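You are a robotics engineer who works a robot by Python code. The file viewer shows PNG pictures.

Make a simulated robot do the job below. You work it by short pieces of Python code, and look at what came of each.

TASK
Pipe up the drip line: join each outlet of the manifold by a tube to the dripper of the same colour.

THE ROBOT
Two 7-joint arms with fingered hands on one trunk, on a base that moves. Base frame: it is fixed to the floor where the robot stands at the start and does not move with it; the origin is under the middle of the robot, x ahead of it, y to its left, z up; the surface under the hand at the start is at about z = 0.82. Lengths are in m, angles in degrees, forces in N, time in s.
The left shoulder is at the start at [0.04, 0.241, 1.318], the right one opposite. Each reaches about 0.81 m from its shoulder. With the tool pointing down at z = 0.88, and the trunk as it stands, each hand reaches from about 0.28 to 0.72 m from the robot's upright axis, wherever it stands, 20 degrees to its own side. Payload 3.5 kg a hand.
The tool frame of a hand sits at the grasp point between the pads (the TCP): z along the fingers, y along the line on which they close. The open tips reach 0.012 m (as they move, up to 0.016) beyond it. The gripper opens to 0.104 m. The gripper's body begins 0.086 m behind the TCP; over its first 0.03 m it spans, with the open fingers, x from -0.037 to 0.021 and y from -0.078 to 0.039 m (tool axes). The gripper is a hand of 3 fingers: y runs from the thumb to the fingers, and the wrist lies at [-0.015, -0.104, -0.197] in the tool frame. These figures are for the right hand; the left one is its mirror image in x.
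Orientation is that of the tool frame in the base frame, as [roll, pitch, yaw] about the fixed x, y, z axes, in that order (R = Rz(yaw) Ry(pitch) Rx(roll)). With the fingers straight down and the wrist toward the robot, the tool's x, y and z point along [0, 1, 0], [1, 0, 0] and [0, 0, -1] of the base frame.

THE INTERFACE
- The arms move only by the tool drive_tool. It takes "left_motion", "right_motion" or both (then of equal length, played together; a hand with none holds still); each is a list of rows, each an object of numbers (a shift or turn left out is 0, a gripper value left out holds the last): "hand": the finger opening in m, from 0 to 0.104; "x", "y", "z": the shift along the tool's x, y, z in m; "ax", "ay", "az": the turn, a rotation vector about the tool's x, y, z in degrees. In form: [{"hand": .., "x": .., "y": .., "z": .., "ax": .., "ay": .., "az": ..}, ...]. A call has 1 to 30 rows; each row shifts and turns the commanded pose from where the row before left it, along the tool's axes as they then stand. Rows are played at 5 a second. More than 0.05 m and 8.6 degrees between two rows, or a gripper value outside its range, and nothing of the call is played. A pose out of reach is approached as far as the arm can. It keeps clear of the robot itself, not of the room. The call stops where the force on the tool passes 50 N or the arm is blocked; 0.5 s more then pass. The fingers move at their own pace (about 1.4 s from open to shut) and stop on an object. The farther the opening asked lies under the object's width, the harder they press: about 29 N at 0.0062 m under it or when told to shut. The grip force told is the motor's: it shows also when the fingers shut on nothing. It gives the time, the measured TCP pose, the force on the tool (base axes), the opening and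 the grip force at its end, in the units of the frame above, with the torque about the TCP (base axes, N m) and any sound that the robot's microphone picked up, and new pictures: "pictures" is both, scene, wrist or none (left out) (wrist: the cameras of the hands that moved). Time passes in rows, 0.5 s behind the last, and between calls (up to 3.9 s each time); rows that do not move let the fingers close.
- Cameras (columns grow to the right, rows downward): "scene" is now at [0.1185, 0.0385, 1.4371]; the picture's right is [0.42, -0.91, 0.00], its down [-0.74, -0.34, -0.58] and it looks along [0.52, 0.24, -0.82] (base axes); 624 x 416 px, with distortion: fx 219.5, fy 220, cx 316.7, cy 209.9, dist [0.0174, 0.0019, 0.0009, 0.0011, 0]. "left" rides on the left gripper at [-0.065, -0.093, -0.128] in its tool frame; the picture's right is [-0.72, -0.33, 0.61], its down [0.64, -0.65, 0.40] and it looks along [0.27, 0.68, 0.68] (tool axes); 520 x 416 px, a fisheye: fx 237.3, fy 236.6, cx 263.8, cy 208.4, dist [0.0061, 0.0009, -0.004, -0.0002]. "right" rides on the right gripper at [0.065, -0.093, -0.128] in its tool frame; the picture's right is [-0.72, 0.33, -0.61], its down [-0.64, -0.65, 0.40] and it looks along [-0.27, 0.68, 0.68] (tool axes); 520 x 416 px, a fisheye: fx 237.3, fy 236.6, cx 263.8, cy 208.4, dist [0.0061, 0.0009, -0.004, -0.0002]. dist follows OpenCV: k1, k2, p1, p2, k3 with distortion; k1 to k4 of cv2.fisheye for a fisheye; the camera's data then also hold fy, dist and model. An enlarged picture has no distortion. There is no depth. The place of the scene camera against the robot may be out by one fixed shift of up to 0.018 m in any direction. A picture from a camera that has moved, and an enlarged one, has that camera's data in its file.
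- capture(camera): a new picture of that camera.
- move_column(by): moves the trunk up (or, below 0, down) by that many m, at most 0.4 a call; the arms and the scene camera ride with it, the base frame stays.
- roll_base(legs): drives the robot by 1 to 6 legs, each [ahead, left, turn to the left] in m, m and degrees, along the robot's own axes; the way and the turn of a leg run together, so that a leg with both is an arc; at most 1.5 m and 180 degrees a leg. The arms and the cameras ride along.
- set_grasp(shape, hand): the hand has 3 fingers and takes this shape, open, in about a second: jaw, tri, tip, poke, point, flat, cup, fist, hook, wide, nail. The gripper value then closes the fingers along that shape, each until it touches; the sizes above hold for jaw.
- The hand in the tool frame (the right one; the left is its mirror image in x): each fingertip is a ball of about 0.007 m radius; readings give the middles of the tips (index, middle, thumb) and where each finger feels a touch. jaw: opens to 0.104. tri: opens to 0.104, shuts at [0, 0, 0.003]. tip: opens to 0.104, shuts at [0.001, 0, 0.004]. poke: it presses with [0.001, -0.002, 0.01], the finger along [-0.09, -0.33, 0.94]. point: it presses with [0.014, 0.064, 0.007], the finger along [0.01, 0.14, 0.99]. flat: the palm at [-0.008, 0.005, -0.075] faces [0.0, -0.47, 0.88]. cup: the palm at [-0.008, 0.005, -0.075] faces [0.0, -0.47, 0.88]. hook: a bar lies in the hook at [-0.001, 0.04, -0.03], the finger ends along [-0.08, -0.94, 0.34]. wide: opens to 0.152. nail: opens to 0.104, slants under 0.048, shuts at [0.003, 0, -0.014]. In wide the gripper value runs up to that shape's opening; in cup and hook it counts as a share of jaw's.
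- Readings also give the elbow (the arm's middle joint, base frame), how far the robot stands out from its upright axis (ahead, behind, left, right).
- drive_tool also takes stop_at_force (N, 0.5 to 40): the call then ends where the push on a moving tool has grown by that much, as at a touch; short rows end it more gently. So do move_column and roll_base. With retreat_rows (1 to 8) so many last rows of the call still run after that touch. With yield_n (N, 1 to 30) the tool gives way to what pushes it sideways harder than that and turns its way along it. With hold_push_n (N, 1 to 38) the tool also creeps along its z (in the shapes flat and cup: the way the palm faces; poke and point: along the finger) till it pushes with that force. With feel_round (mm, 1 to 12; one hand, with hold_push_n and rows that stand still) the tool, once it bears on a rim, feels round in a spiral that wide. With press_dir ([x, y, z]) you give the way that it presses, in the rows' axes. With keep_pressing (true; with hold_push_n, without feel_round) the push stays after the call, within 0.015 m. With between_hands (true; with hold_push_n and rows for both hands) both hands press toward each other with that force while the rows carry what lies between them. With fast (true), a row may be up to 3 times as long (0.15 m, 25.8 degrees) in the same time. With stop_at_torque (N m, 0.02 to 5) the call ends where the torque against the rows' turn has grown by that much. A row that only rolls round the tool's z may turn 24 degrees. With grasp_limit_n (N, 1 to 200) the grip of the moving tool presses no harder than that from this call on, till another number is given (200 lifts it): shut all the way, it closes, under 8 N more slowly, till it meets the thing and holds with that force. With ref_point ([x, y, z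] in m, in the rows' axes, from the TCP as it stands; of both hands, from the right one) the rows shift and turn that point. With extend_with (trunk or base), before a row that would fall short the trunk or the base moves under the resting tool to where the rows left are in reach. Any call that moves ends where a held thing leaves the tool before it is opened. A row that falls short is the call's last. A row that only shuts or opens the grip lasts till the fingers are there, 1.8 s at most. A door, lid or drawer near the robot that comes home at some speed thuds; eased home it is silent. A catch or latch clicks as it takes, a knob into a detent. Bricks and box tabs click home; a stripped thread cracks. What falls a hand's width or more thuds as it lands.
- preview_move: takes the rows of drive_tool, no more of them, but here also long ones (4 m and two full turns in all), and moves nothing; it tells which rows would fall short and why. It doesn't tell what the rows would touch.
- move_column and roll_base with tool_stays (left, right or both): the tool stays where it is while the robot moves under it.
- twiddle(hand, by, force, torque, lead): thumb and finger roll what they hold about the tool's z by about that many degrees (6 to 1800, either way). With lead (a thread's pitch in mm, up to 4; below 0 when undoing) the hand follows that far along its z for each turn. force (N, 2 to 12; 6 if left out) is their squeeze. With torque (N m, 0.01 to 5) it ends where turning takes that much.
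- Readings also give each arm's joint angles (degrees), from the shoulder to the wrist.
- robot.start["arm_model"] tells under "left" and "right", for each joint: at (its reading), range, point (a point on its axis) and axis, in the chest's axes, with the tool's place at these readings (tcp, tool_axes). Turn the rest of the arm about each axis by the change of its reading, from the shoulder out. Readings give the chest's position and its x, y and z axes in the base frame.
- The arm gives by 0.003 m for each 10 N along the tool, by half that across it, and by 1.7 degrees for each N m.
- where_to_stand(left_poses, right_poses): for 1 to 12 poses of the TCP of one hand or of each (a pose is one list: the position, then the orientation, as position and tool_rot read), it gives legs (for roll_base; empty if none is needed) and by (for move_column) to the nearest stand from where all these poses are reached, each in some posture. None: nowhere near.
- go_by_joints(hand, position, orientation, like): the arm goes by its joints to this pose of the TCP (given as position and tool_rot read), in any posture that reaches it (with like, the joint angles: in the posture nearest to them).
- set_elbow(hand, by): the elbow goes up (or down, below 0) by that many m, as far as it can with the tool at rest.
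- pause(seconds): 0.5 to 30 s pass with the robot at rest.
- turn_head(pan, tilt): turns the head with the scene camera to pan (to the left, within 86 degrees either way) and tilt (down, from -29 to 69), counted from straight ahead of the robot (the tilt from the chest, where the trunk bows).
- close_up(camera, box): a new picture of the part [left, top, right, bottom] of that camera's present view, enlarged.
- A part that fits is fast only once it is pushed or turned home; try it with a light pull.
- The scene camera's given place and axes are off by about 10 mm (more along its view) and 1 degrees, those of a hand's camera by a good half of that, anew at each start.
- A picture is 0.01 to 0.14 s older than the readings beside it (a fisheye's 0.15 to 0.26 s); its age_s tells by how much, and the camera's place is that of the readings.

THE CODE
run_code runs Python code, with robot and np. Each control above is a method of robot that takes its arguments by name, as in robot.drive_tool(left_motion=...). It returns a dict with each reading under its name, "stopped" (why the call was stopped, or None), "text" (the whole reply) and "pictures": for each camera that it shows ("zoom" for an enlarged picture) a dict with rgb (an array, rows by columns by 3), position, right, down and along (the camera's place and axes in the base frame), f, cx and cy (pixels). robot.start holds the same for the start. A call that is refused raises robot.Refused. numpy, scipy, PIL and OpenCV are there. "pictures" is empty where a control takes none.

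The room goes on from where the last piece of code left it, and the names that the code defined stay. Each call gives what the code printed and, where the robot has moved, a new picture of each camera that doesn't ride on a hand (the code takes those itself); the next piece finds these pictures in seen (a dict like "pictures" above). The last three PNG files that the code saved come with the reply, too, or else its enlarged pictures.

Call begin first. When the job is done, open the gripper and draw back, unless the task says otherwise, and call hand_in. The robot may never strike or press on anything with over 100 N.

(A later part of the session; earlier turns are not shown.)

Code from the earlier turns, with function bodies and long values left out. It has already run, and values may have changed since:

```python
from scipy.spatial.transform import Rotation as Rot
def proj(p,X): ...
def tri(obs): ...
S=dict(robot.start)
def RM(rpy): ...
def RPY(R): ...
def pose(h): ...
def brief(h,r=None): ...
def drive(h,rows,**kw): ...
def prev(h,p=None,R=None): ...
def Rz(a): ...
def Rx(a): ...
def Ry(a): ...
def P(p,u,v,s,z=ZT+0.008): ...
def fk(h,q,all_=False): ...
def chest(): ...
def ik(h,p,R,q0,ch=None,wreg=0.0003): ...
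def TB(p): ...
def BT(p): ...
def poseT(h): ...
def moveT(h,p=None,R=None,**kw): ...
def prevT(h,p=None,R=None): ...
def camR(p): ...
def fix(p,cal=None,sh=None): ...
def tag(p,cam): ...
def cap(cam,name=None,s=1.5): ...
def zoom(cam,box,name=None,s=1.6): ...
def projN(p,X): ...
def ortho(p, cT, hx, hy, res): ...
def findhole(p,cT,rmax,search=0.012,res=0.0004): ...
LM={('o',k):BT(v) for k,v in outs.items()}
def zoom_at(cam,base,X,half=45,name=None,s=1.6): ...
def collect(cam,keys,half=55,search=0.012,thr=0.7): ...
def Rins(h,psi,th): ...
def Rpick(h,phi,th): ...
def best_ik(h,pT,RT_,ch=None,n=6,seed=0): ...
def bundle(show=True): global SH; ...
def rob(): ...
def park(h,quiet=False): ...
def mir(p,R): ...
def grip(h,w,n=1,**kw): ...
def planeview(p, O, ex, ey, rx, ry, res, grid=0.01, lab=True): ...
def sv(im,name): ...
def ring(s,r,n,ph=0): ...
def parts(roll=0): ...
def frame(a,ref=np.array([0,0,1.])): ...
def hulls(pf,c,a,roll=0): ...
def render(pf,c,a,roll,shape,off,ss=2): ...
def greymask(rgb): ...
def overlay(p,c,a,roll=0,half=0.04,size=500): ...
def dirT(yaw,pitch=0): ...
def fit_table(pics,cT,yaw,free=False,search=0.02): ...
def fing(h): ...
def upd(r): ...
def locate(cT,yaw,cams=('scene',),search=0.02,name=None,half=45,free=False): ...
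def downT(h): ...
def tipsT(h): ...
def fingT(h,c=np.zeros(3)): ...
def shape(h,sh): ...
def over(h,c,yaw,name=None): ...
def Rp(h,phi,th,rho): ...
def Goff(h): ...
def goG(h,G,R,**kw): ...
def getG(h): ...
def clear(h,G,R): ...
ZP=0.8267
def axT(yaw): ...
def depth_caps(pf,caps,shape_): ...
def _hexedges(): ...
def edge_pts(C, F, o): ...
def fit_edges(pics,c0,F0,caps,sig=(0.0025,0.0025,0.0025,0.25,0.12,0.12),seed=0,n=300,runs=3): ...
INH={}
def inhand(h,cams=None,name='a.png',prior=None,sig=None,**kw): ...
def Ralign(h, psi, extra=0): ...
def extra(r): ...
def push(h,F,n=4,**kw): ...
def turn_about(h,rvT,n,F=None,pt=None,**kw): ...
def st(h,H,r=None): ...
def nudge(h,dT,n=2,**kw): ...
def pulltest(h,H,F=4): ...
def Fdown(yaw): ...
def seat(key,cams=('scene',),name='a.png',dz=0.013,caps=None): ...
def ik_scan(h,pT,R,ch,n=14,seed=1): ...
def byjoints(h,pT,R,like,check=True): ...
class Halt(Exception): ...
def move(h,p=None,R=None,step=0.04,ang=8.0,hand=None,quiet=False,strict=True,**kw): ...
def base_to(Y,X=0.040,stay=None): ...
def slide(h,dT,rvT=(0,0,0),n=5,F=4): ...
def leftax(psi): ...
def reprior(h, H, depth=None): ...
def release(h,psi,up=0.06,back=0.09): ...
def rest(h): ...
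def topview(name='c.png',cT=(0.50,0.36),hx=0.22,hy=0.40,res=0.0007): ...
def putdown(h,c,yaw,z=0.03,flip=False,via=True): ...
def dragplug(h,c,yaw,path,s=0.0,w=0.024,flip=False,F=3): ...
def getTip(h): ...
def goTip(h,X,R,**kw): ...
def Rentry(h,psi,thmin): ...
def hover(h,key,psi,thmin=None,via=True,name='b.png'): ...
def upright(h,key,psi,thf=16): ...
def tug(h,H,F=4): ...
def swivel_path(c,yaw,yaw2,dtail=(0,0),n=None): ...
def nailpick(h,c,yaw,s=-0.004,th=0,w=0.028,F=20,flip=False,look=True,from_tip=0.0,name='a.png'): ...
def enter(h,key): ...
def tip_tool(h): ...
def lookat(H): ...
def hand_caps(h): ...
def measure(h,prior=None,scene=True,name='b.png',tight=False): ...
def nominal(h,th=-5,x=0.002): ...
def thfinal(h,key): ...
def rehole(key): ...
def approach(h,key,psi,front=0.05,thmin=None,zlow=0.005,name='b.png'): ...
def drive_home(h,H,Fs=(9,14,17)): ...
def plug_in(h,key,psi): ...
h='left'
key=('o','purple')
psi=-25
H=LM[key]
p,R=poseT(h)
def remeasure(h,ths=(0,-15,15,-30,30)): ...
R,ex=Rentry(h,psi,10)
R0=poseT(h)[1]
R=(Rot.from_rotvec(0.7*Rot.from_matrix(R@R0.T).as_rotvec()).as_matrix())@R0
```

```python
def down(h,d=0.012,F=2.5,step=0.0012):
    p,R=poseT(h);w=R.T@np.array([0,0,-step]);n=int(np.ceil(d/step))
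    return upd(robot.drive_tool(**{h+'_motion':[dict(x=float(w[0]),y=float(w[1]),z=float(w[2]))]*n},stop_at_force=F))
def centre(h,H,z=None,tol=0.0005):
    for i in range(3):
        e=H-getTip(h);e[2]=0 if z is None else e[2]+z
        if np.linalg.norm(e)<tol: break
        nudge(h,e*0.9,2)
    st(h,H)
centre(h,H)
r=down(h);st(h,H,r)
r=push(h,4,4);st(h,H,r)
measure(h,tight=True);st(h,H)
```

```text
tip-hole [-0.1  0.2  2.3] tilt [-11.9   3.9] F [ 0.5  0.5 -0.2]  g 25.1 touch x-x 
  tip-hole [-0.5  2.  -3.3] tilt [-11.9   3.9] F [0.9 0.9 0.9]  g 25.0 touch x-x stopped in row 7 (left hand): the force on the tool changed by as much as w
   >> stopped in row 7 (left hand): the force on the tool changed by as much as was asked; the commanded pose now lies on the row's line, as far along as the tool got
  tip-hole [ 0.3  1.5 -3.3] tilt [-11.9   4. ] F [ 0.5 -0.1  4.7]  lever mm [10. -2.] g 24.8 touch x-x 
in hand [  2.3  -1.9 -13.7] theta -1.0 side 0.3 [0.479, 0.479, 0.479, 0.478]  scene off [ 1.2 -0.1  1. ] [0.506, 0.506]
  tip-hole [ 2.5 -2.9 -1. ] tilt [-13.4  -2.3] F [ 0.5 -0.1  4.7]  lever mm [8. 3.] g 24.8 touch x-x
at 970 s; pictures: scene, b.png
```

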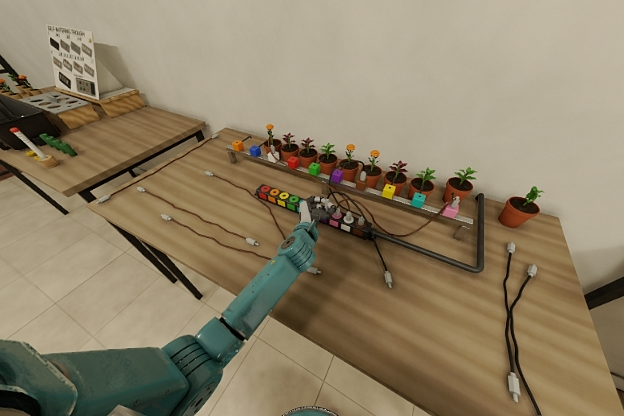

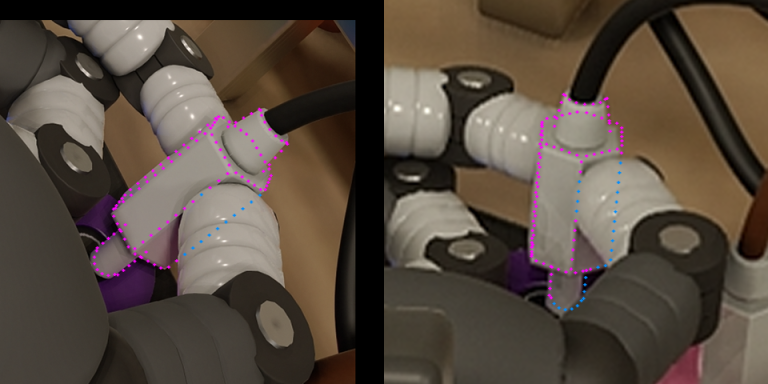

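```python
nudge(h,[0,0,0.005],2);upd(robot.pause(seconds=0.5));st(h,H)
measure(h,tight=True,name=None);st(h,H)
centre(h,H,z=0.001)
upd(robot.pause(seconds=0.5))
measure(h,tight=True);st(h,H)
```

```text
tip-hole [ 2.5 -3.   3.3] tilt [-13.5  -2.4] F [-0.5 -0.3  0.2]  g 25.1 touch x-x 
in hand [  3.1  -1.7 -13.5] theta -1.1 side 0.3 [0.519, 0.518, 0.518, 0.518]  scene off [-0.4  0.7 -0. ] [0.484, 0.484]
  tip-hole [ 1.  -2.1  1.5] tilt [-13.6  -2.3] F [-0.5 -0.3  0.2]  g 25.1 touch x-x 
  tip-hole [ 0.6 -1.4  2.3] tilt [-13.5  -2.4] F [ 0.  -0.4 -0.9]  g 24.7 touch x-x 
in hand [  2.9  -1.7 -14.3] theta -1.5 side 0.1 [0.516, 0.516, 0.516, 0.516]  scene off [0.3 1.6 1. ] [0.48, 0.48]
  tip-hole [ 0.5 -0.1  3.8] tilt [-14.   -2.3] F [-0.3 -0.1  0.1]  g 25.0 touch x-x
at 974 s; pictures: scene, b.png
```

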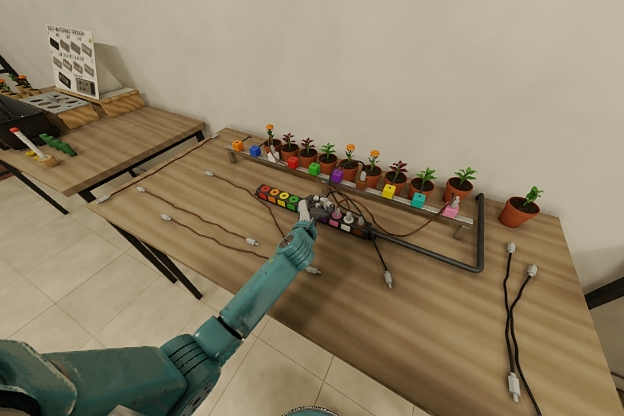

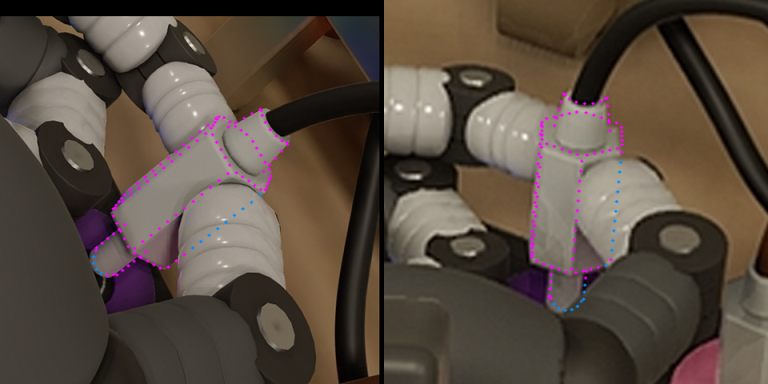

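```python
r=down(h,0.014,2.0);st(h,H)
r=push(h,3,4);st(h,H,r)
measure(h,tight=True);st(h,H)
```

```text
tip-hole [ 0.6  0.8 -2.3] tilt [-14.   -2.4] F [-0.9 -0.8  0.2]  g 24.8 touch x-x 
  tip-hole [ 0.8  1.2 -2.7] tilt [-13.9  -2.4] F [-0.1 -1.1  2.4]  g 24.4 touch x-x 
in hand [  3.9  -1.2 -13.3] theta -4.8 side -0.9 [0.514, 0.501, 0.501, 0.501]  scene off [0.4 0.7 0.6] [0.493, 0.492]
  tip-hole [ 0.3  0.6 -4. ] tilt [-17.2  -2. ] F [-0.1 -1.1  2.4]  g 24.4 touch x-x
at 977 s; pictures: scene, b.png
```

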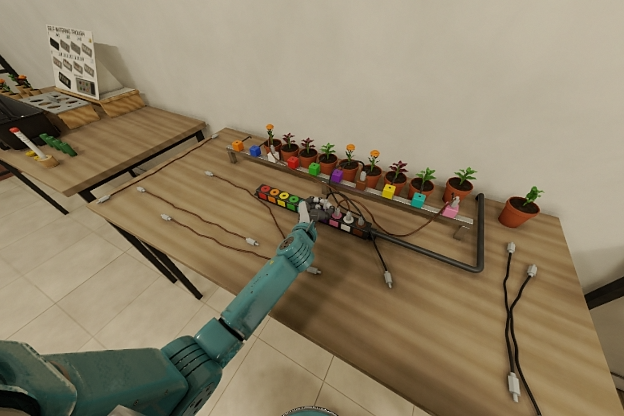

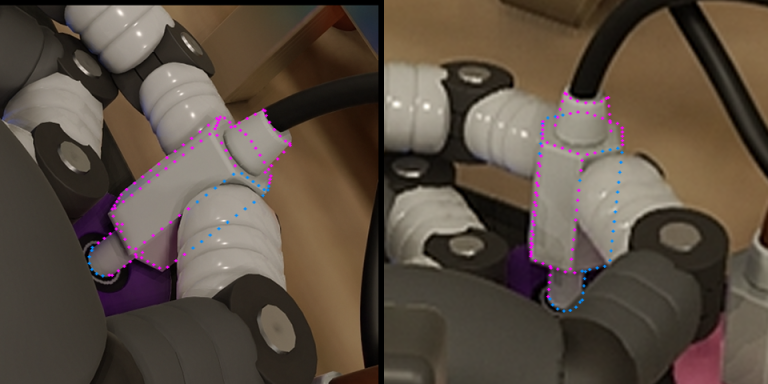

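```python
upright(h,key,psi,15);grip(h,0.0,1,grasp_limit_n=25)
ok=drive_home(h,H);print(ok)
z=zoom_at('scene',cap('scene'),TB(LM[key]+[0,0,0.014]),52,'a.png')
```

```text
tip-hole [-2.8 -0.2 -5.5] tilt [-18.5  -1.5] F [2.3 1.2 3.2]  lever mm [10. 13.] g 24.5 touch x-x 
  tip-hole [ 4.   0.5 -6.8] tilt [-0.  0.] F [5.7 0.9 2.6]  lever mm [-6. -3.] g 25.2 touch x-x 
  tip-hole [ 4.3  0.5 -7.7] tilt [0.2 0.1] F [ 5.7 -0.1  7.3]  lever mm [-3.  3.] g 24.4 touch x-x 
  tip-hole [ 4.8  0.  -9.5] tilt [0.3 0.3] F [ 6.2  2.7 13. ]  lever mm [-3.  2.] g 25.2 touch xxx 
  tip-hole [ 5.   0.  -9.9] tilt [0.4 0.5] F [ 5.3  1.4 17. ]  lever mm [-1.  9.] g 25.3 touch xxx 
  tip-hole [  2.   -0.7 -13. ] tilt [0.3 0.6] F [ 6.8 -0.3 13.4]  lever mm [-7. 20.] g 24.9 touch xxx 
  tip-hole [  2.4  -0.3 -13.2] tilt [0.3 0.6] F [ 3.4 -3.5 15. ]  lever mm [-5. 23.] g 24.4 touch xxx 
  tip-hole [  4.1   1.2 -10.9] tilt [0.2 0.7] F [ 0.2 -1.  15.8]  lever mm [-3. 17.] g 25.4 touch xxx 
  tip-hole [  3.8   0.9 -10.9] tilt [0.2 0.7] F [ 4.1  1.6 15.7]  lever mm [-7. 20.] g 25.0 touch xxx 
  tip-hole [  3.8   0.9 -11. ] tilt [0.3 0.7] F [ 5.4  0.1 16.5]  lever mm [-7. 23.] g 25.2 touch xxx 
False
at 989 s; pictures: scene, a.png
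```

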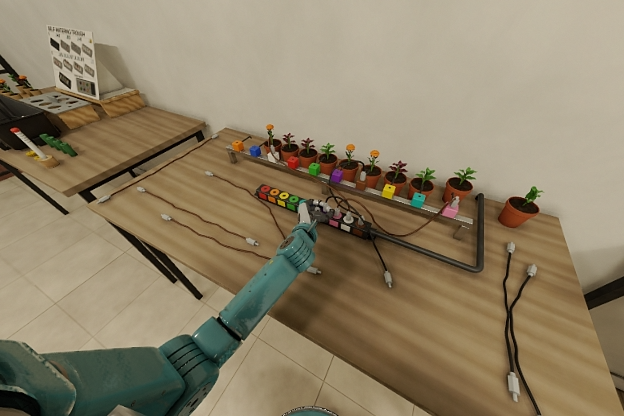

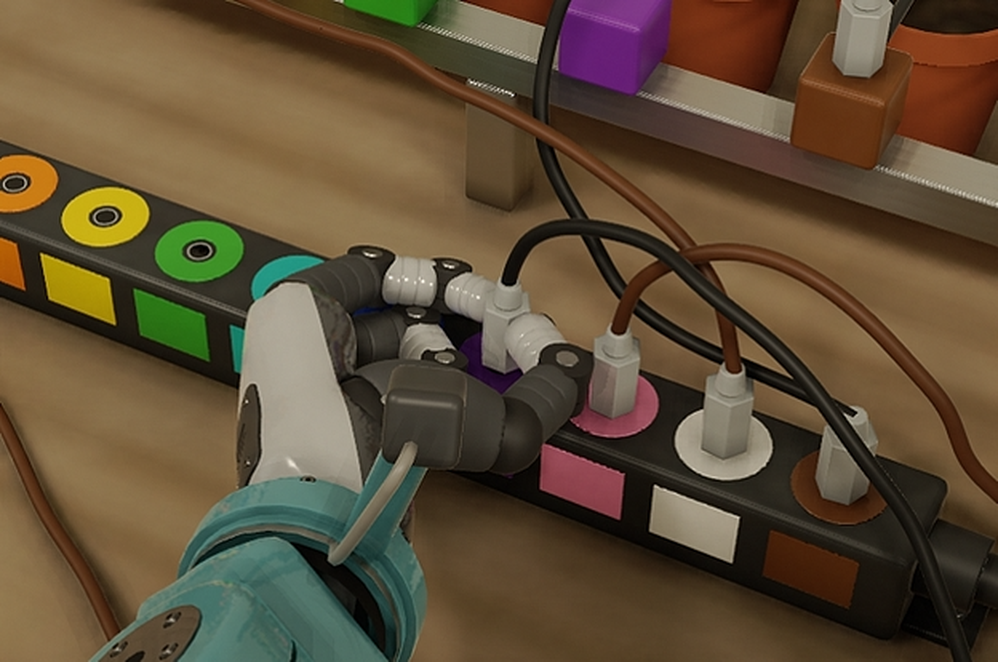

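```python
r=push(h,4,4);st(h,H,r)
p,R=poseT(h);print('theta',np.degrees(np.arcsin(-R[2,2])),'y axis rise',np.degrees(np.arcsin(R[2,1])),S[h+'_joint angles'])
R2=Rins(h,psi,19);rv=np.degrees(Rot.from_matrix(R2@R.T).as_rotvec());print(rv)
r=slide(h,[0,0,0],rv,n=4,F=4);st(h,H,r)
p,R=poseT(h);print('theta',np.degrees(np.arcsin(-R[2,2])),'y axis rise',np.degrees(np.arcsin(R[2,1])))
for F in(9,14,17):
    r=push(h,F,5);st(h,H,r)
    if 'snap' in r['text']: break
f=seat(key,('scene',h))
```

```text
tip-hole [  3.8  -1.1 -10.5] tilt [-0.2  0.4] F [ 4.9 -1.4  4.4]  lever mm [-4. 26.] g 25.0 touch xxx 
theta 15.168196733379858 y axis rise -7.495921363847207 [12.7, 6.6, -10.4, 91.8, -38.6, -33.6, 135.4]
[ 8.3467  0.3626 -2.7458]
  tip-hole [  3.1   3.6 -11.8] tilt [-0.1  8.2] F [ 4.6 -2.3  2.8]  lever mm [ 3. -7.] g 24.7 touch x-x 
theta 18.49506566024066 y axis rise -0.41246422439181085
  tip-hole [  3.2   3.8 -12.3] tilt [0.1 8.4] F [ 5.9 -1.4  8. ]  lever mm [ 1. -3.] g 25.1 touch x-x 
  tip-hole [  4.6   3.2 -14.8] tilt [0.1 8.6] F [ 5.8 -1.1 13.4]  lever mm [-0.  1.] g 25.0 touch xxx 
   >> heard: snap
('o', 'purple') centre-hole [ 1.2 -0.5 11.3] gap -0.7 tilt [-2.5  1.4] vertex 27 [0.402, 0.422, 0.418]
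at 994 s; pictures: scene, a.png
```

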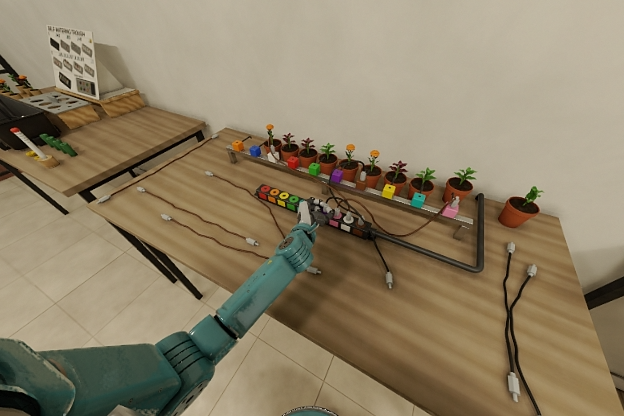

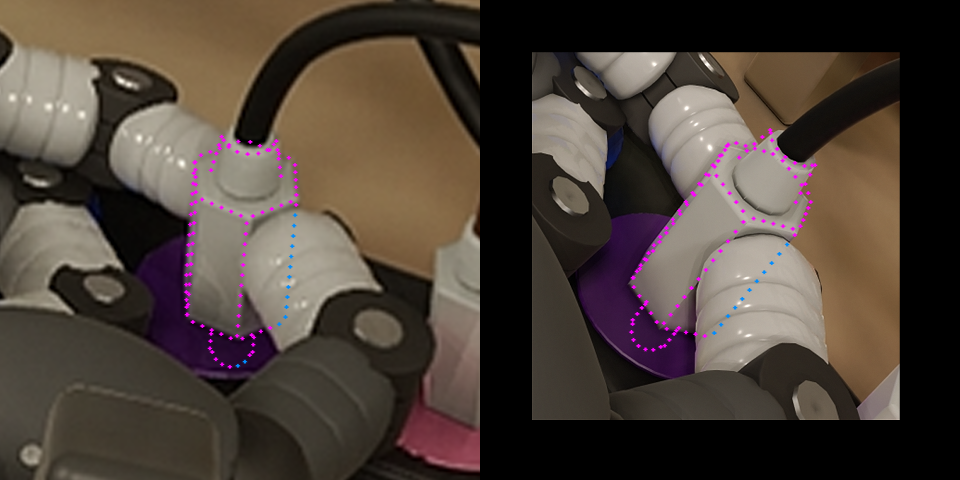

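```python
release(h,psi);rest(h);seat(key,('scene',))
topview('c.png',(0.55,0.20),0.25,0.45,0.0008)
```

```text
left: p=[0.3799, 0.4679, 1.1003] rpy=[-180.0, 25.0, 127.2] F=[0.0, 0.0, 0.3] w=0.0327 g=0.0 q=[30.4, 81.8, -6.6, 131.3, 68.1, -73.9, 77.8]
('o', 'purple') centre-hole [ 0.3 -0.6 12.3] gap 0.3 tilt [-3.6  1.2] vertex 30 [0.482, 0.506, 0.506]
at 1002 s; pictures: scene, a.png, c.png
```

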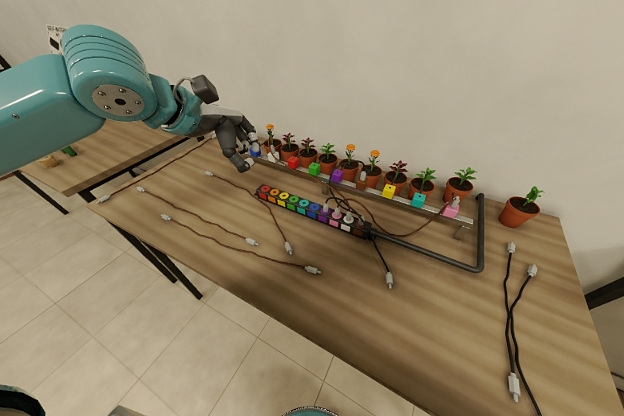

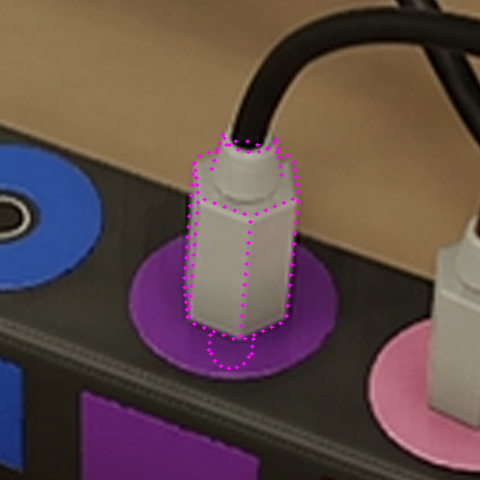

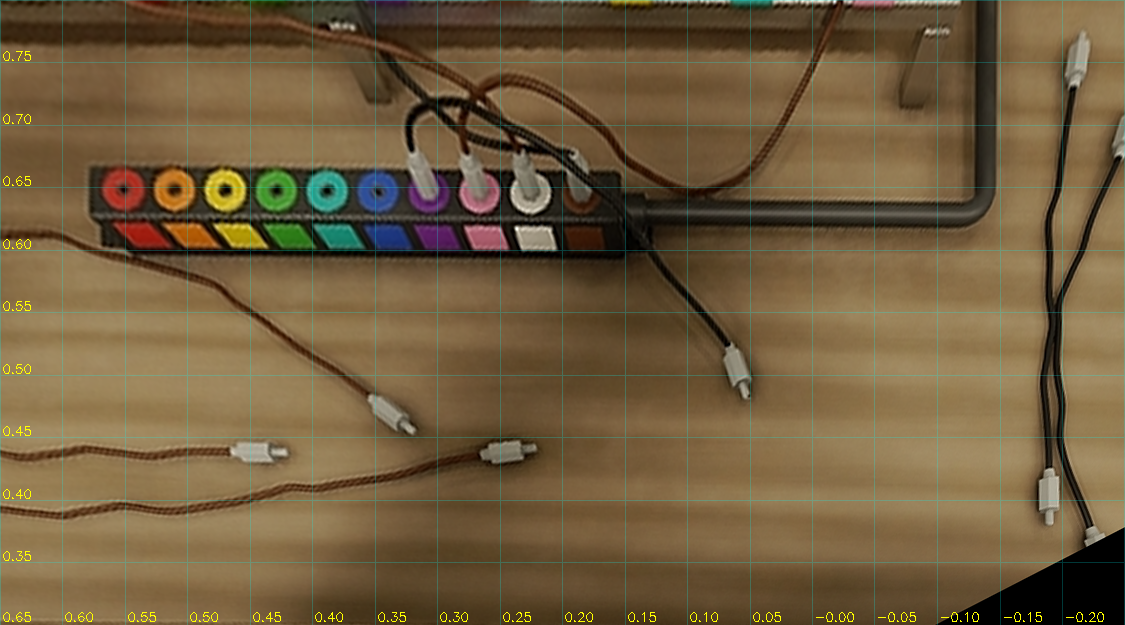

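```python
base_to(0.546,0.06);h='right';key=('d','purple');psi=25
lookat(np.array([0.6,0.2,0]))
f=locate([0.505,0.06],-160,name='b.png')
z=zoom_at('scene',cap('scene'),TB(np.array([0.68,0.28,0.92])),75,'a.png')
```

```text
base (array([0.0598, 0.5505, 1.2182]), np.float64(-0.08013964379727234))
plug [0.5069 0.0562 0.8267] yaw -162.5 score 0.67
at 1007 s; pictures: scene, b.png, a.png
```

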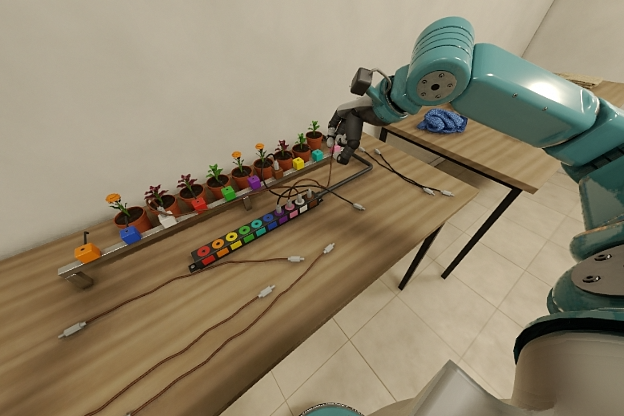

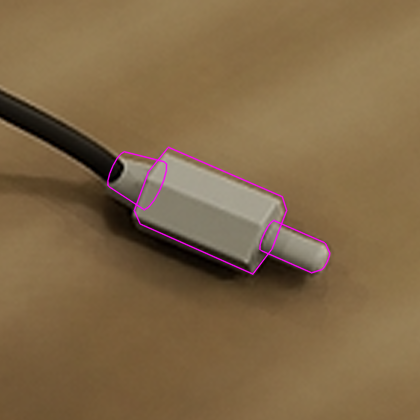

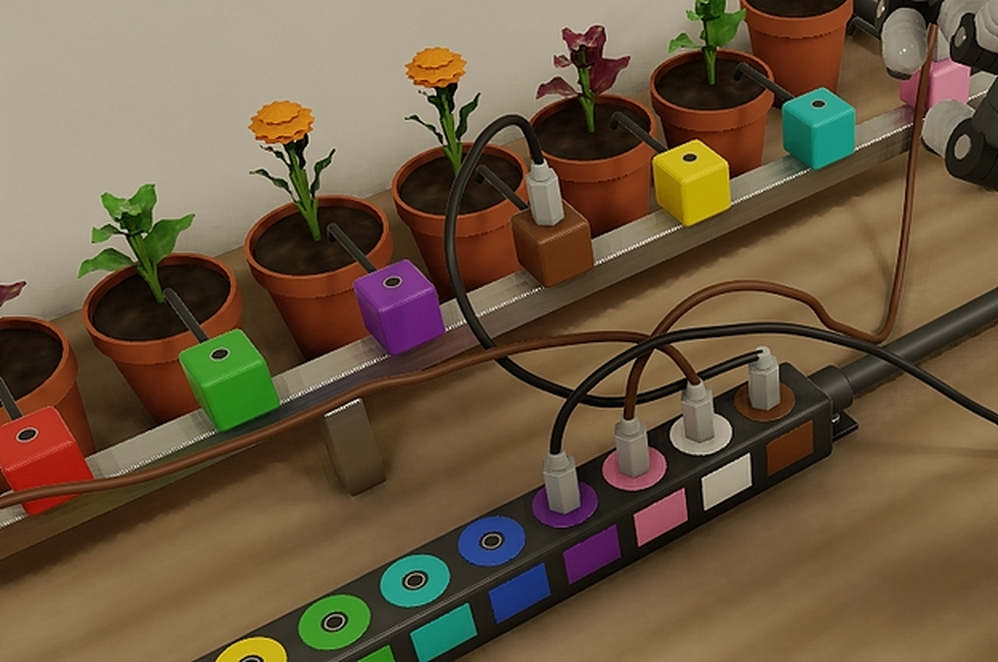

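```python
c=f['c'];R=Rpick(h,f['yaw'],0)
print(prevT(h,np.array([c[0],c[1],ZP+0.07]),R))
print(best_ik(h,np.array([c[0],c[1],ZP-0.012]),R))
```

```text
{'stopped': None, 'text': 'every row is in reach\nright fingertips at the last pose, as now bent (base frame): [[0.497, 0.142, 0.911], [0.474, 0.16, 0.944], [0.474, 0.183, 0.912]]', 'every row is in reach': '', 'right fingertips at the last pose, as now bent (base frame)': [[0.497, 0.142, 0.911], [0.474, 0.16, 0.944], [0.474, 0.183, 0.912]], 'pictures': {}}
[(29.111344812915917, array([ 39.,  55., -45.,  87.,  24., -86.,  98.]), array([0.2 , 0.08, 1.06])), (2.097315774270413, array([104.,  -3., 145.,  87., -54.,   0., -52.]), array([0.38, 0.31, 1.23])), (4.0815397586149516, array([ 83., -19., 111.,  87., -76., -28.,  -1.]), array([0.36, 0.38, 1.14])), (26.39695171779951, array([ 31.,  49., -31.,  87.,  16., -89.,  90.]), array([0.19, 0.09, 1.04])), (30.91467495189972, array([ 28.,   8.,  21.,  87., -28., -84.,  46.]), array([0.21, 0.26, 0.95]))]
at 1007 s; pictures: scene
```

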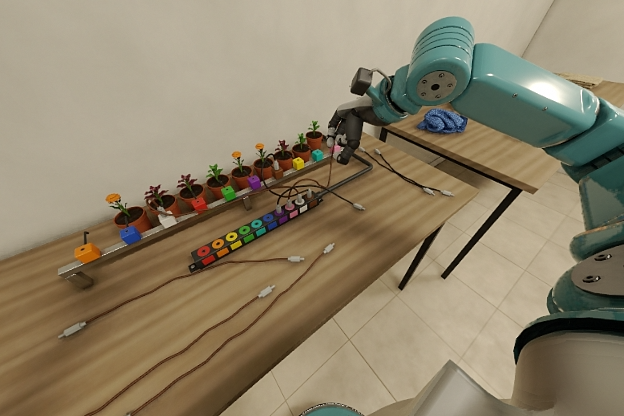

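```python
nailpick(h,f['c'],f['yaw'],s=-0.0055)
goG(h,getG(h)+[0.005,0.02,0.07],poseT(h)[1],step=0.015,quiet=True)
goG(h,[0.54,0.16,0.97],Rins(h,-10,45),step=0.02,ang=6)
measure(h,prior=nominal(h),tight=False)
```

```text
plug [0.5049 0.0595 0.8267] yaw -160.6 score 0.78
  w 0.0279 g 0.0 F [-0.6, 0.5, 0.3] | idx [11.8, -19.1, 1.7] [14.3, -13.3, -5.1] | mid  None | th [-2.3, 21.0, 2.5] None
  w 0.01 g 20.3 F [0.1, -0.3, -0.4] | idx [3.4, -9.7, 0.6] [3.0, -5.7, -0.1] | mid  None | th [-5.1, 12.1, 1.1] [-1.8, 7.7, -0.3]
right: p=[0.5033, 0.269, 0.958] rpy=[-179.8, -45.2, 1.9] F=[-0.3, -0.5, -0.1] w=0.0091 g=20.3 q=[33.0, 41.9, -33.1, 114.2, -7.2, -107.6, 138.8]
in hand [ -0.5  -0.6 -12.6] theta -1.5 side -0.8 [0.534, 0.534, 0.534, 0.534]  scene off [ 1.6  3.6 -1.5] [0.055, 0.055]
at 1026 s; pictures: scene, a.png, b.png
```

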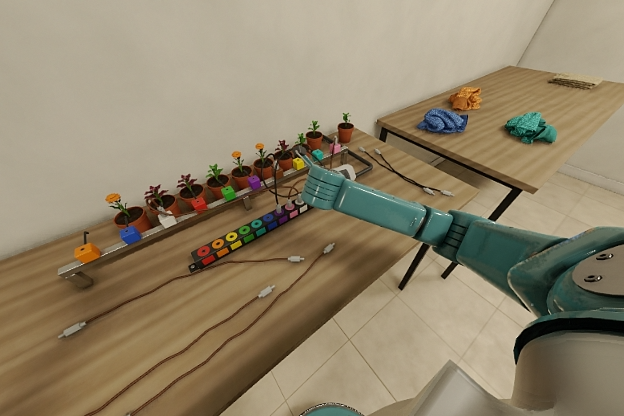

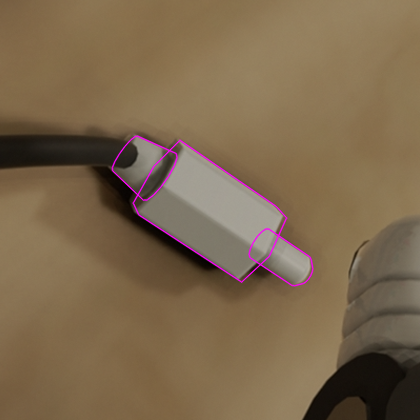

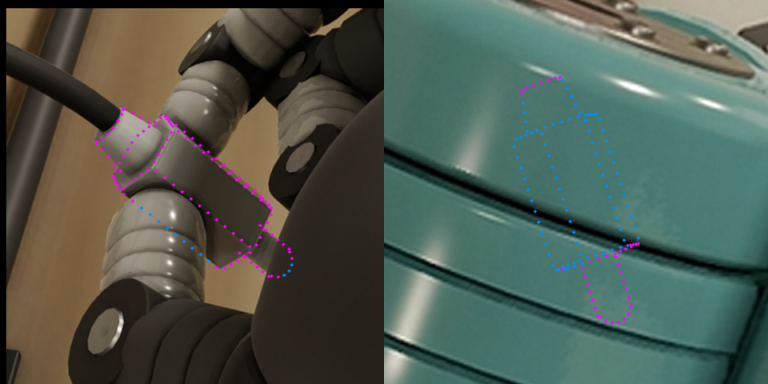

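```python
H=LM[key];lookat(H);rehole(key);H=LM[key]
goG(h,[0.60,0.20,1.02],Rins(h,15,25),step=0.02,ang=6)
goG(h,H+[-0.045,-0.01,0.08],Rins(h,psi,10),step=0.015,ang=6)
upd(robot.pause(seconds=0.5))
z=zoom_at('scene',cap('scene'),TB(np.array([0.68,0.28,0.95])),75,'a.png');sv(cap(h)['rgb'],'b.png')
```

```text
hole ('d', 'purple') [ 1.3 -0.7  0. ] 0.87
right: p=[0.5567, 0.3255, 1.0107] rpy=[179.6, -64.9, 27.3] F=[0.5, 0.8, 0.2] w=0.0091 g=20.2 q=[29.8, 48.4, -31.7, 115.5, -9.5, -72.8, 142.2]
right: p=[0.6226, 0.4409, 1.0009] rpy=[-178.4, -80.0, 35.6] F=[0.3, 0.0, -0.3] w=0.0089 g=20.2 q=[36.1, 28.7, -35.0, 92.5, -28.9, -48.3, 151.4]
at 1032 s; pictures: scene, a.png, b.png
```

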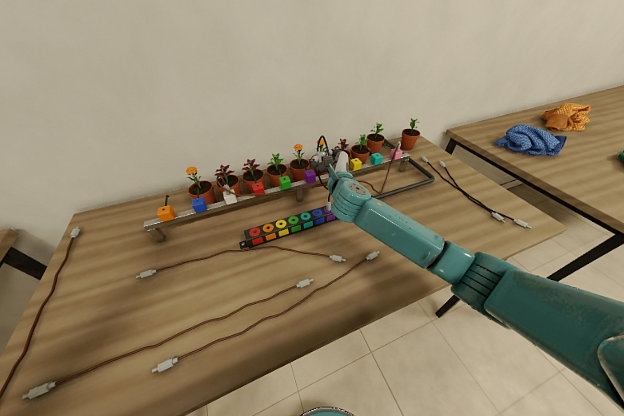

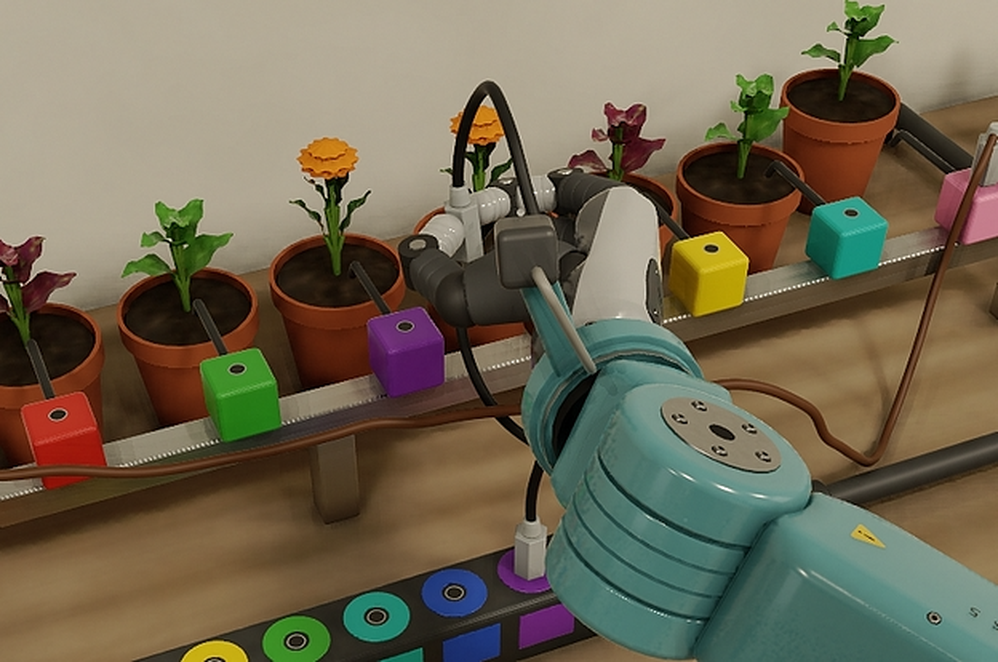

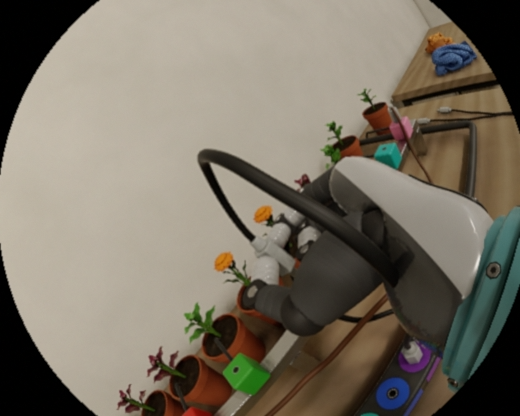

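```python
def enter2(h,key,tries=4):
    H=LM[key]
    for i in range(tries):
        centre(h,H,z=0.0025)
        r=down(h,0.014,2.0);r=push(h,3,4);st(h,H,r);d0=-(getTip(h)-H)[2]
        sc=measure(h,tight=True);st(h,H);e=getTip(h)-H
        if (d0-e[2])/2>0.0029 and np.linalg.norm(e[:2])<0.0028: return True
        if i==tries-1: return False
        nudge(h,[0,0,0.005+max(d0,0)*0.5],2);upd(robot.pause(seconds=0.5));measure(h,tight=True,name=None);st(h,H)
def level(h,psi,th):
    p,R=poseT(h);R2=Rins(h,psi,th);rv=np.degrees(Rot.from_matrix(R2@R.T).as_rotvec())
    if np.linalg.norm(rv)>2.5: return slide(h,[0,0,0],rv,n=4,F=4)
def finish(h,key,psi,thf=None):
    H=LM[key];thf=thf or thfinal(h,key)
    upright(h,key,psi,thf);p,R=poseT(h)
    if np.degrees(np.arcsin(R[2,1]))<-2.5: level(h,psi,max(thf,np.degrees(np.arcsin(-R[2,2]))));st(h,H)
    grip(h,0.0,1,grasp_limit_n=25)
    ok=drive_home(h,H);print('SNAP' if ok else 'no snap');return ok
approach(h,key,psi,front=0.035)
z=zoom_at('scene',cap('scene'),TB(np.array([0.70,0.30,0.95])),60,'a.png')
```

```text
hole ('d', 'purple') [ 0.6 -0.2  0. ] 0.84
in hand [  4.2  -0.7 -21.8] theta -28.2 side -0.4 [0.323, 0.311, 0.311, 0.311] 
in hand [  4.9  -1.4 -23.2] theta -29.9 side -1.2 [0.457, 0.456, 0.414, 0.406]  scene off [0.7 1.5 0.1] [0.382, 0.382]
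Traceback (most recent call last):
  File "code130", line 19, in <module>
    approach(h,key,psi,front=0.035)
    ~~~~~~~~^^^^^^^^^^^^^^^^^^^^^^^
  File "code101", line 12, in approach
    if ex>20 or sc<0.35: measure(h);raise Halt('large tilt or poor fit')
                                    ^^^^^^^^^^^^^^^^^^^^^^^^^^^^^^^^^^^^
Halt: large tilt or poor fit
at 1034 s; pictures: scene, b.png
```

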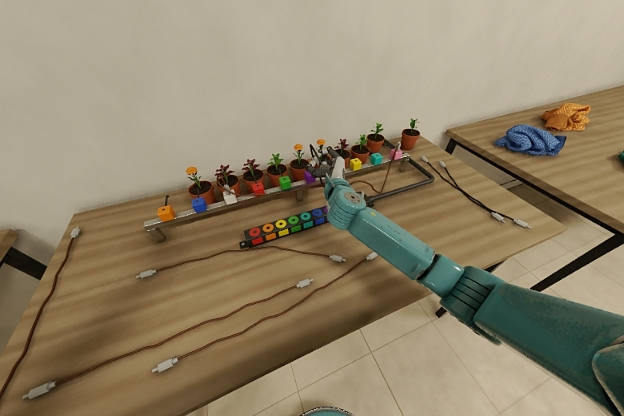

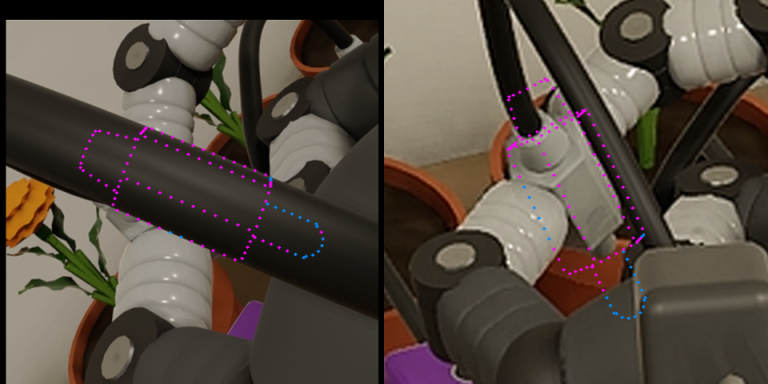

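```python
def measure_scene(h,prior=None,name='b.png',sig=(0.002,0.0006,0.002,0.2,0.12,0.05)):
    p,R=pose(h);sg=1 if h=='right' else -1;T=np.array(S[h+'_fingertips']);ct,Ft=prior or INH[h];ct=ct.copy();ct[1]=(T[0][1]+T[2][1])/2+0.0005
    a=Ft[:,0];b=np.array([0,1.,0])-a*a[1];b/=np.linalg.norm(b);F0=np.array([a,b,np.cross(a,b)]).T
    z2=zoom_at('scene',cap('scene'),p+R@ct,52)
    f=fit_edges([z2],p+R@ct,R@F0,hand_caps(h),sig=sig,runs=4);ct=R.T@(f['c']-p);Ft=R.T@f['F'];a=Ft[:,0]
    print('scene: in hand',(ct*1000).round(1),'theta %.1f side %.1f'%(np.degrees(np.arctan2(a[2],-sg*a[0])),np.degrees(np.arcsin(a[1]))),f['scores'])
    if name: sv(f['img'],name)
    return f['scores'][0],(ct,Ft)
for th0 in(-2,-15,-28): sc,ih=measure_scene(h,nominal(h,th0,0.001))
z=zoom_at('scene',cap('scene'),TB(np.array([0.66,0.29,0.97])),60,'a.png')
b=cap('left');sv(b['rgb'],'c.png');print(proj(fix(b),TB(getG(h))))
```

```text
scene: in hand [  3.3  -0.5 -18.7] theta -19.2 side 2.1 [0.272, 0.245, 0.245, 0.235]
scene: in hand [  7.2  -0.5 -16.5] theta -18.1 side 2.5 [0.309, 0.308, 0.299, 0.298]
scene: in hand [  5.9  -0.6 -17.5] theta -30.3 side -5.6 [0.323, 0.321, 0.32, 0.309]
[547.286  153.7904]
at 1034 s; pictures: b.png, a.png, c.png
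```

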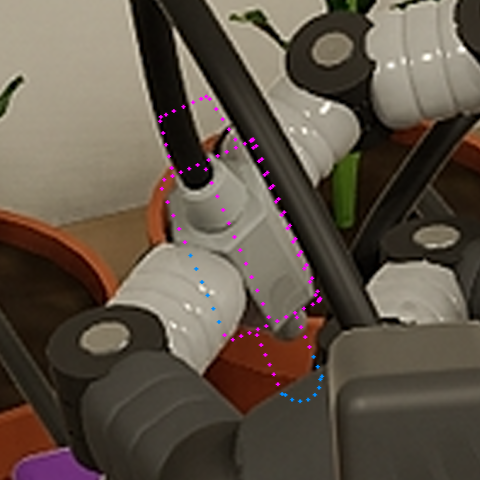

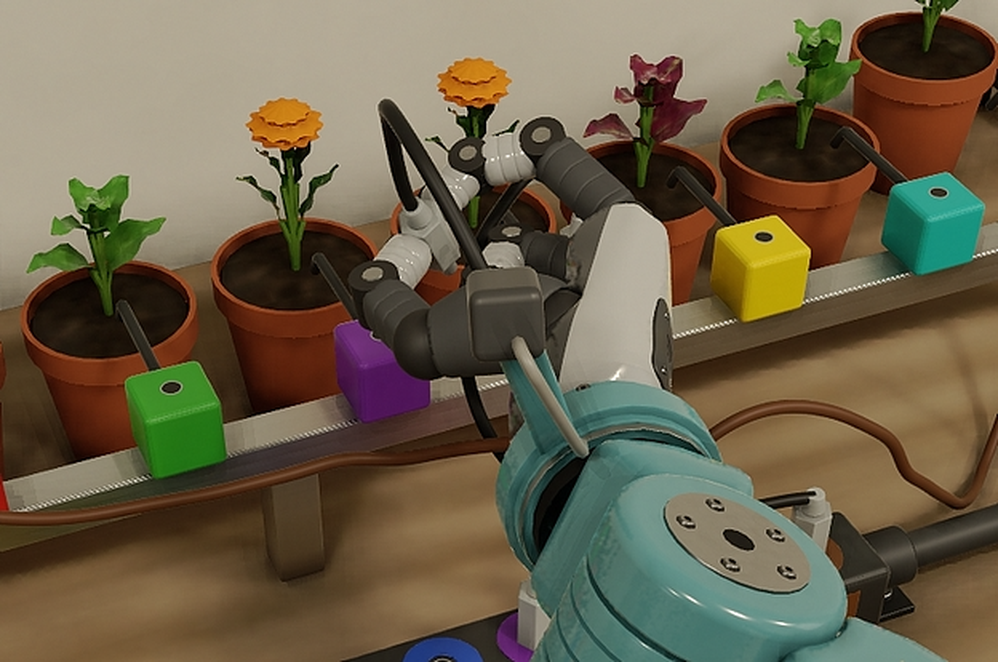

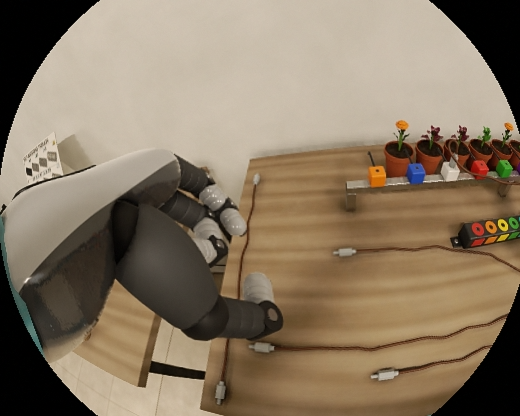

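```python
upd(robot.pause(seconds=0.5));p,R=poseT(h);print(p,getG(h),R.round(2),S[h+'_joint angles']);print(S[h+'_fingertips'],S[h+'_touch'],S[h+'_gripper_width'],S[h+'_grasp_force'],S[h+'_wrist_force'])
print('theta',np.degrees(np.arcsin(-R[2,2])),'psi',np.degrees(np.arctan2(R[1,2],R[0,2])),'y rise',np.degrees(np.arcsin(R[2,1])))
for th0 in(15,30): sc,ih=measure_scene(h,nominal(h,th0,0.001))
sv(cap(h)['rgb'],'a.png')
```

```text
[0.6997 0.311  0.9919] [0.6866 0.305  0.996 ] [[ 0.12  0.42  0.9 ]
 [ 0.06 -0.91  0.42]
 [ 0.99  0.   -0.13]] [32.7, 23.4, -30.5, 90.1, -36.3, -43.9, 152.3]
[[0.012, 0.0083, -0.015], [-0.009, -0.0021, -0.0586], [0.0017, -0.012, -0.016]] [[0.0097, 0.0049, -0.017], None, [0.0033, -0.0085, -0.015]] 0.0075 19.8 [0.8, 0.1, 0.0]
theta 7.498851145904517 psi 24.9913728144073 y rise 0.13051967844606469
scene: in hand [ 1.5 -1.6 -9.8] theta 25.1 side 2.0 [0.287, 0.287, 0.286, 0.286]
scene: in hand [ -0.8  -1.6 -11.9] theta 38.2 side -1.4 [0.286, 0.286, 0.285, 0.283]
at 1034 s; pictures: scene, b.png, a.png
```

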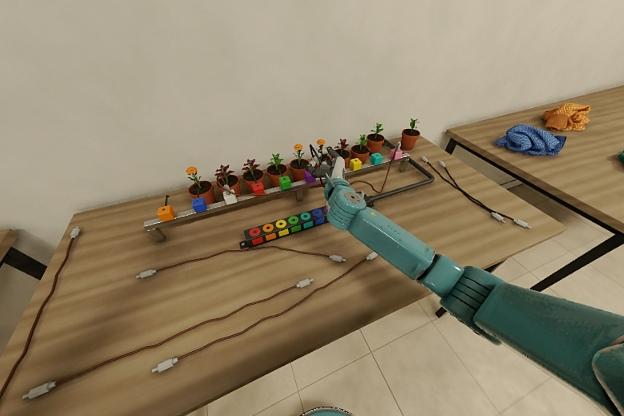

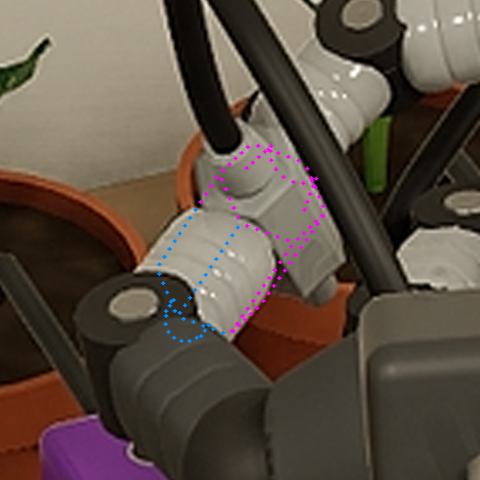

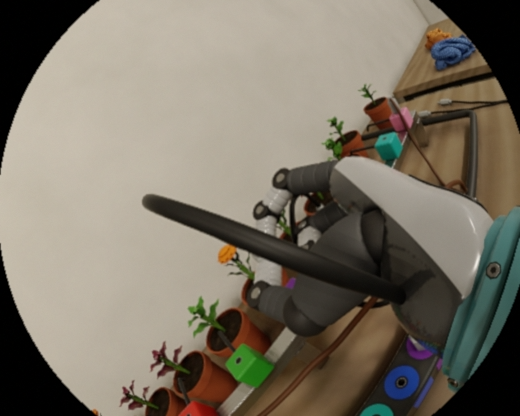

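```python
goG(h,[0.62,0.22,1.02],Rins(h,15,20),step=0.012,ang=5,stop_at_force=4);print(S[h+'_fingertips'],S[h+'_touch'])
goG(h,[0.54,0.14,0.96],Rins(h,0,35),step=0.012,ang=5,stop_at_force=4);print(S[h+'_fingertips'],S[h+'_touch'])
sv(cap(h)['rgb'],'a.png')
z=zoom_at('scene',cap('scene'),TB(np.array([0.58,0.2,0.93])),70,'b.png')
```

```text
right: p=[0.5738, 0.3499, 1.0131] rpy=[-180.0, -70.3, 26.9] F=[0.0, 0.1, 0.7] w=0.0075 g=20.0 q=[26.8, 36.6, -25.0, 111.1, -18.5, -67.2, 137.8]
[[0.009, 0.0098, -0.0132], [-0.009, -0.0021, -0.0586], [0.002, -0.0118, -0.0155]] [[0.0079, 0.0063, -0.0153], None, [0.0036, -0.0077, -0.0156]]
right: p=[0.509, 0.2518, 0.9505] rpy=[-179.6, -55.0, 11.9] F=[0.4, -0.4, 0.0] w=0.0074 g=19.4 q=[15.2, 43.5, -19.1, 118.2, -14.0, -84.9, 137.3]
[[0.009, 0.0098, -0.0132], [-0.009, -0.0021, -0.0586], [0.002, -0.0118, -0.0155]] [[0.0084, 0.0063, -0.0146], None, [0.0051, -0.0083, -0.0153]]
at 1045 s; pictures: scene, a.png, b.png
```

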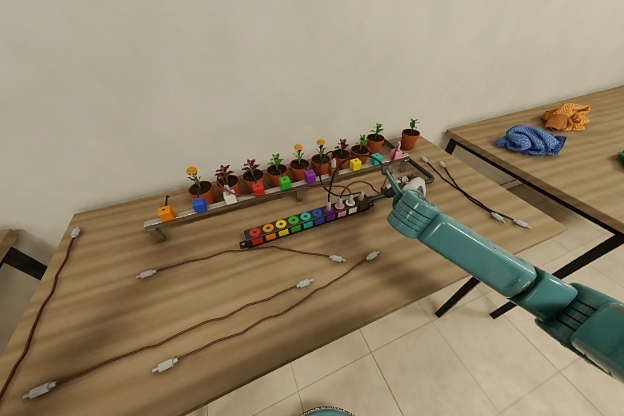

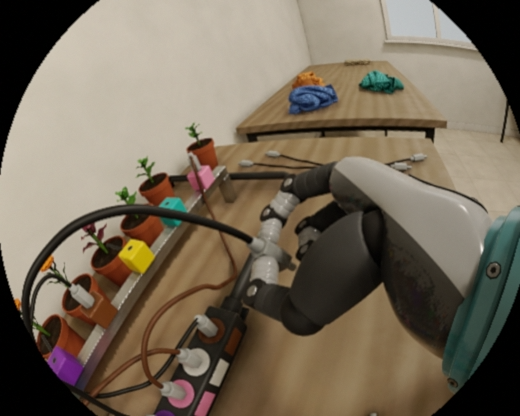

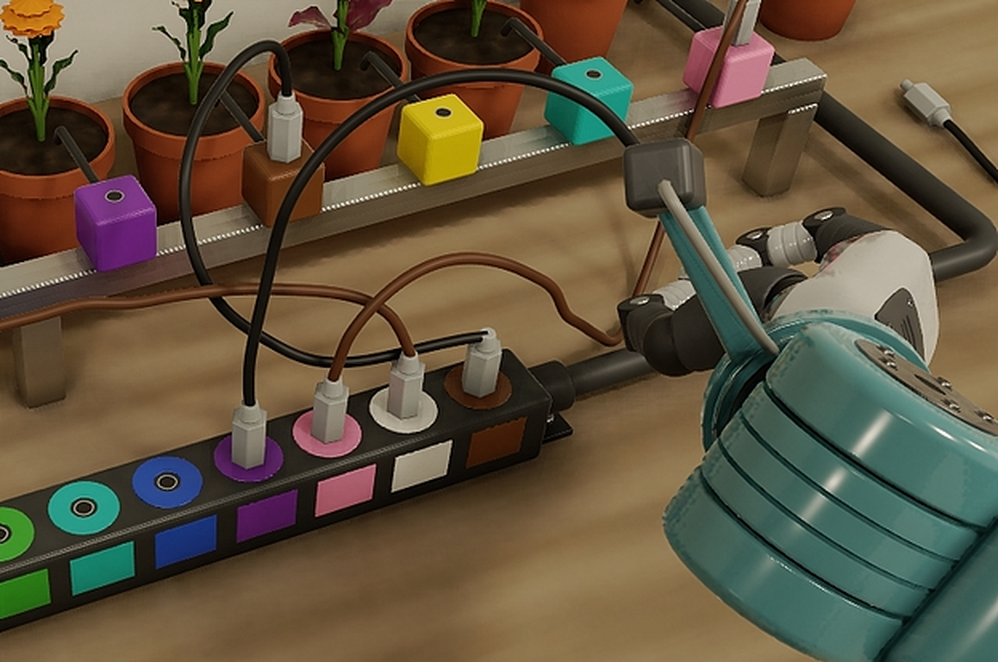

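```python
goG(h,[0.53,0.11,0.88],Rins(h,-15,50),step=0.012,ang=5,stop_at_force=4,quiet=True)
for F in(12,6,3):
    r=grip(h,0.0,3,grasp_limit_n=F);print(F,S[h+'_fingertips'],S[h+'_touch'],S[h+'_grasp_force'],r['stopped'])
    if abs(S[h+'_fingertips'][0][0]-0.002)<0.002: break
remeasure(h,(0,-15,15))
```

```text
12 [[0.0041, 0.0099, -0.0148], [-0.009, -0.0021, -0.0586], [0.0048, -0.0132, -0.0158]] [[0.0058, 0.0064, -0.0152], None, [0.0052, -0.0086, -0.0136]] 12.9 None
6 [[0.003, 0.01, -0.0132], [-0.009, -0.0021, -0.0586], [0.0032, -0.0129, -0.0149]] [[0.0042, 0.0056, -0.0145], None, [0.0034, -0.0077, -0.0137]] 6.4 None
in hand [ -1.1  -0.7 -14.1] theta 2.3 side -2.3 [0.592, 0.591, 0.591, 0.591] 
in hand [ -1.3  -0.7 -14.1] theta 0.9 side -2.7 [0.574, 0.574, 0.558, 0.558] 
in hand [ -1.2  -0.7 -14. ] theta 2.3 side -2.4 [0.593, 0.593, 0.593, 0.593] 
in hand [ -1.1  -0.7 -14.1] theta 2.4 side -2.3 [0.595, 0.595, 0.595, 0.595]  scene off [-0.4  0.7 -0.9] [0.105, 0.103]
at 1051 s; pictures: scene, b.png
```

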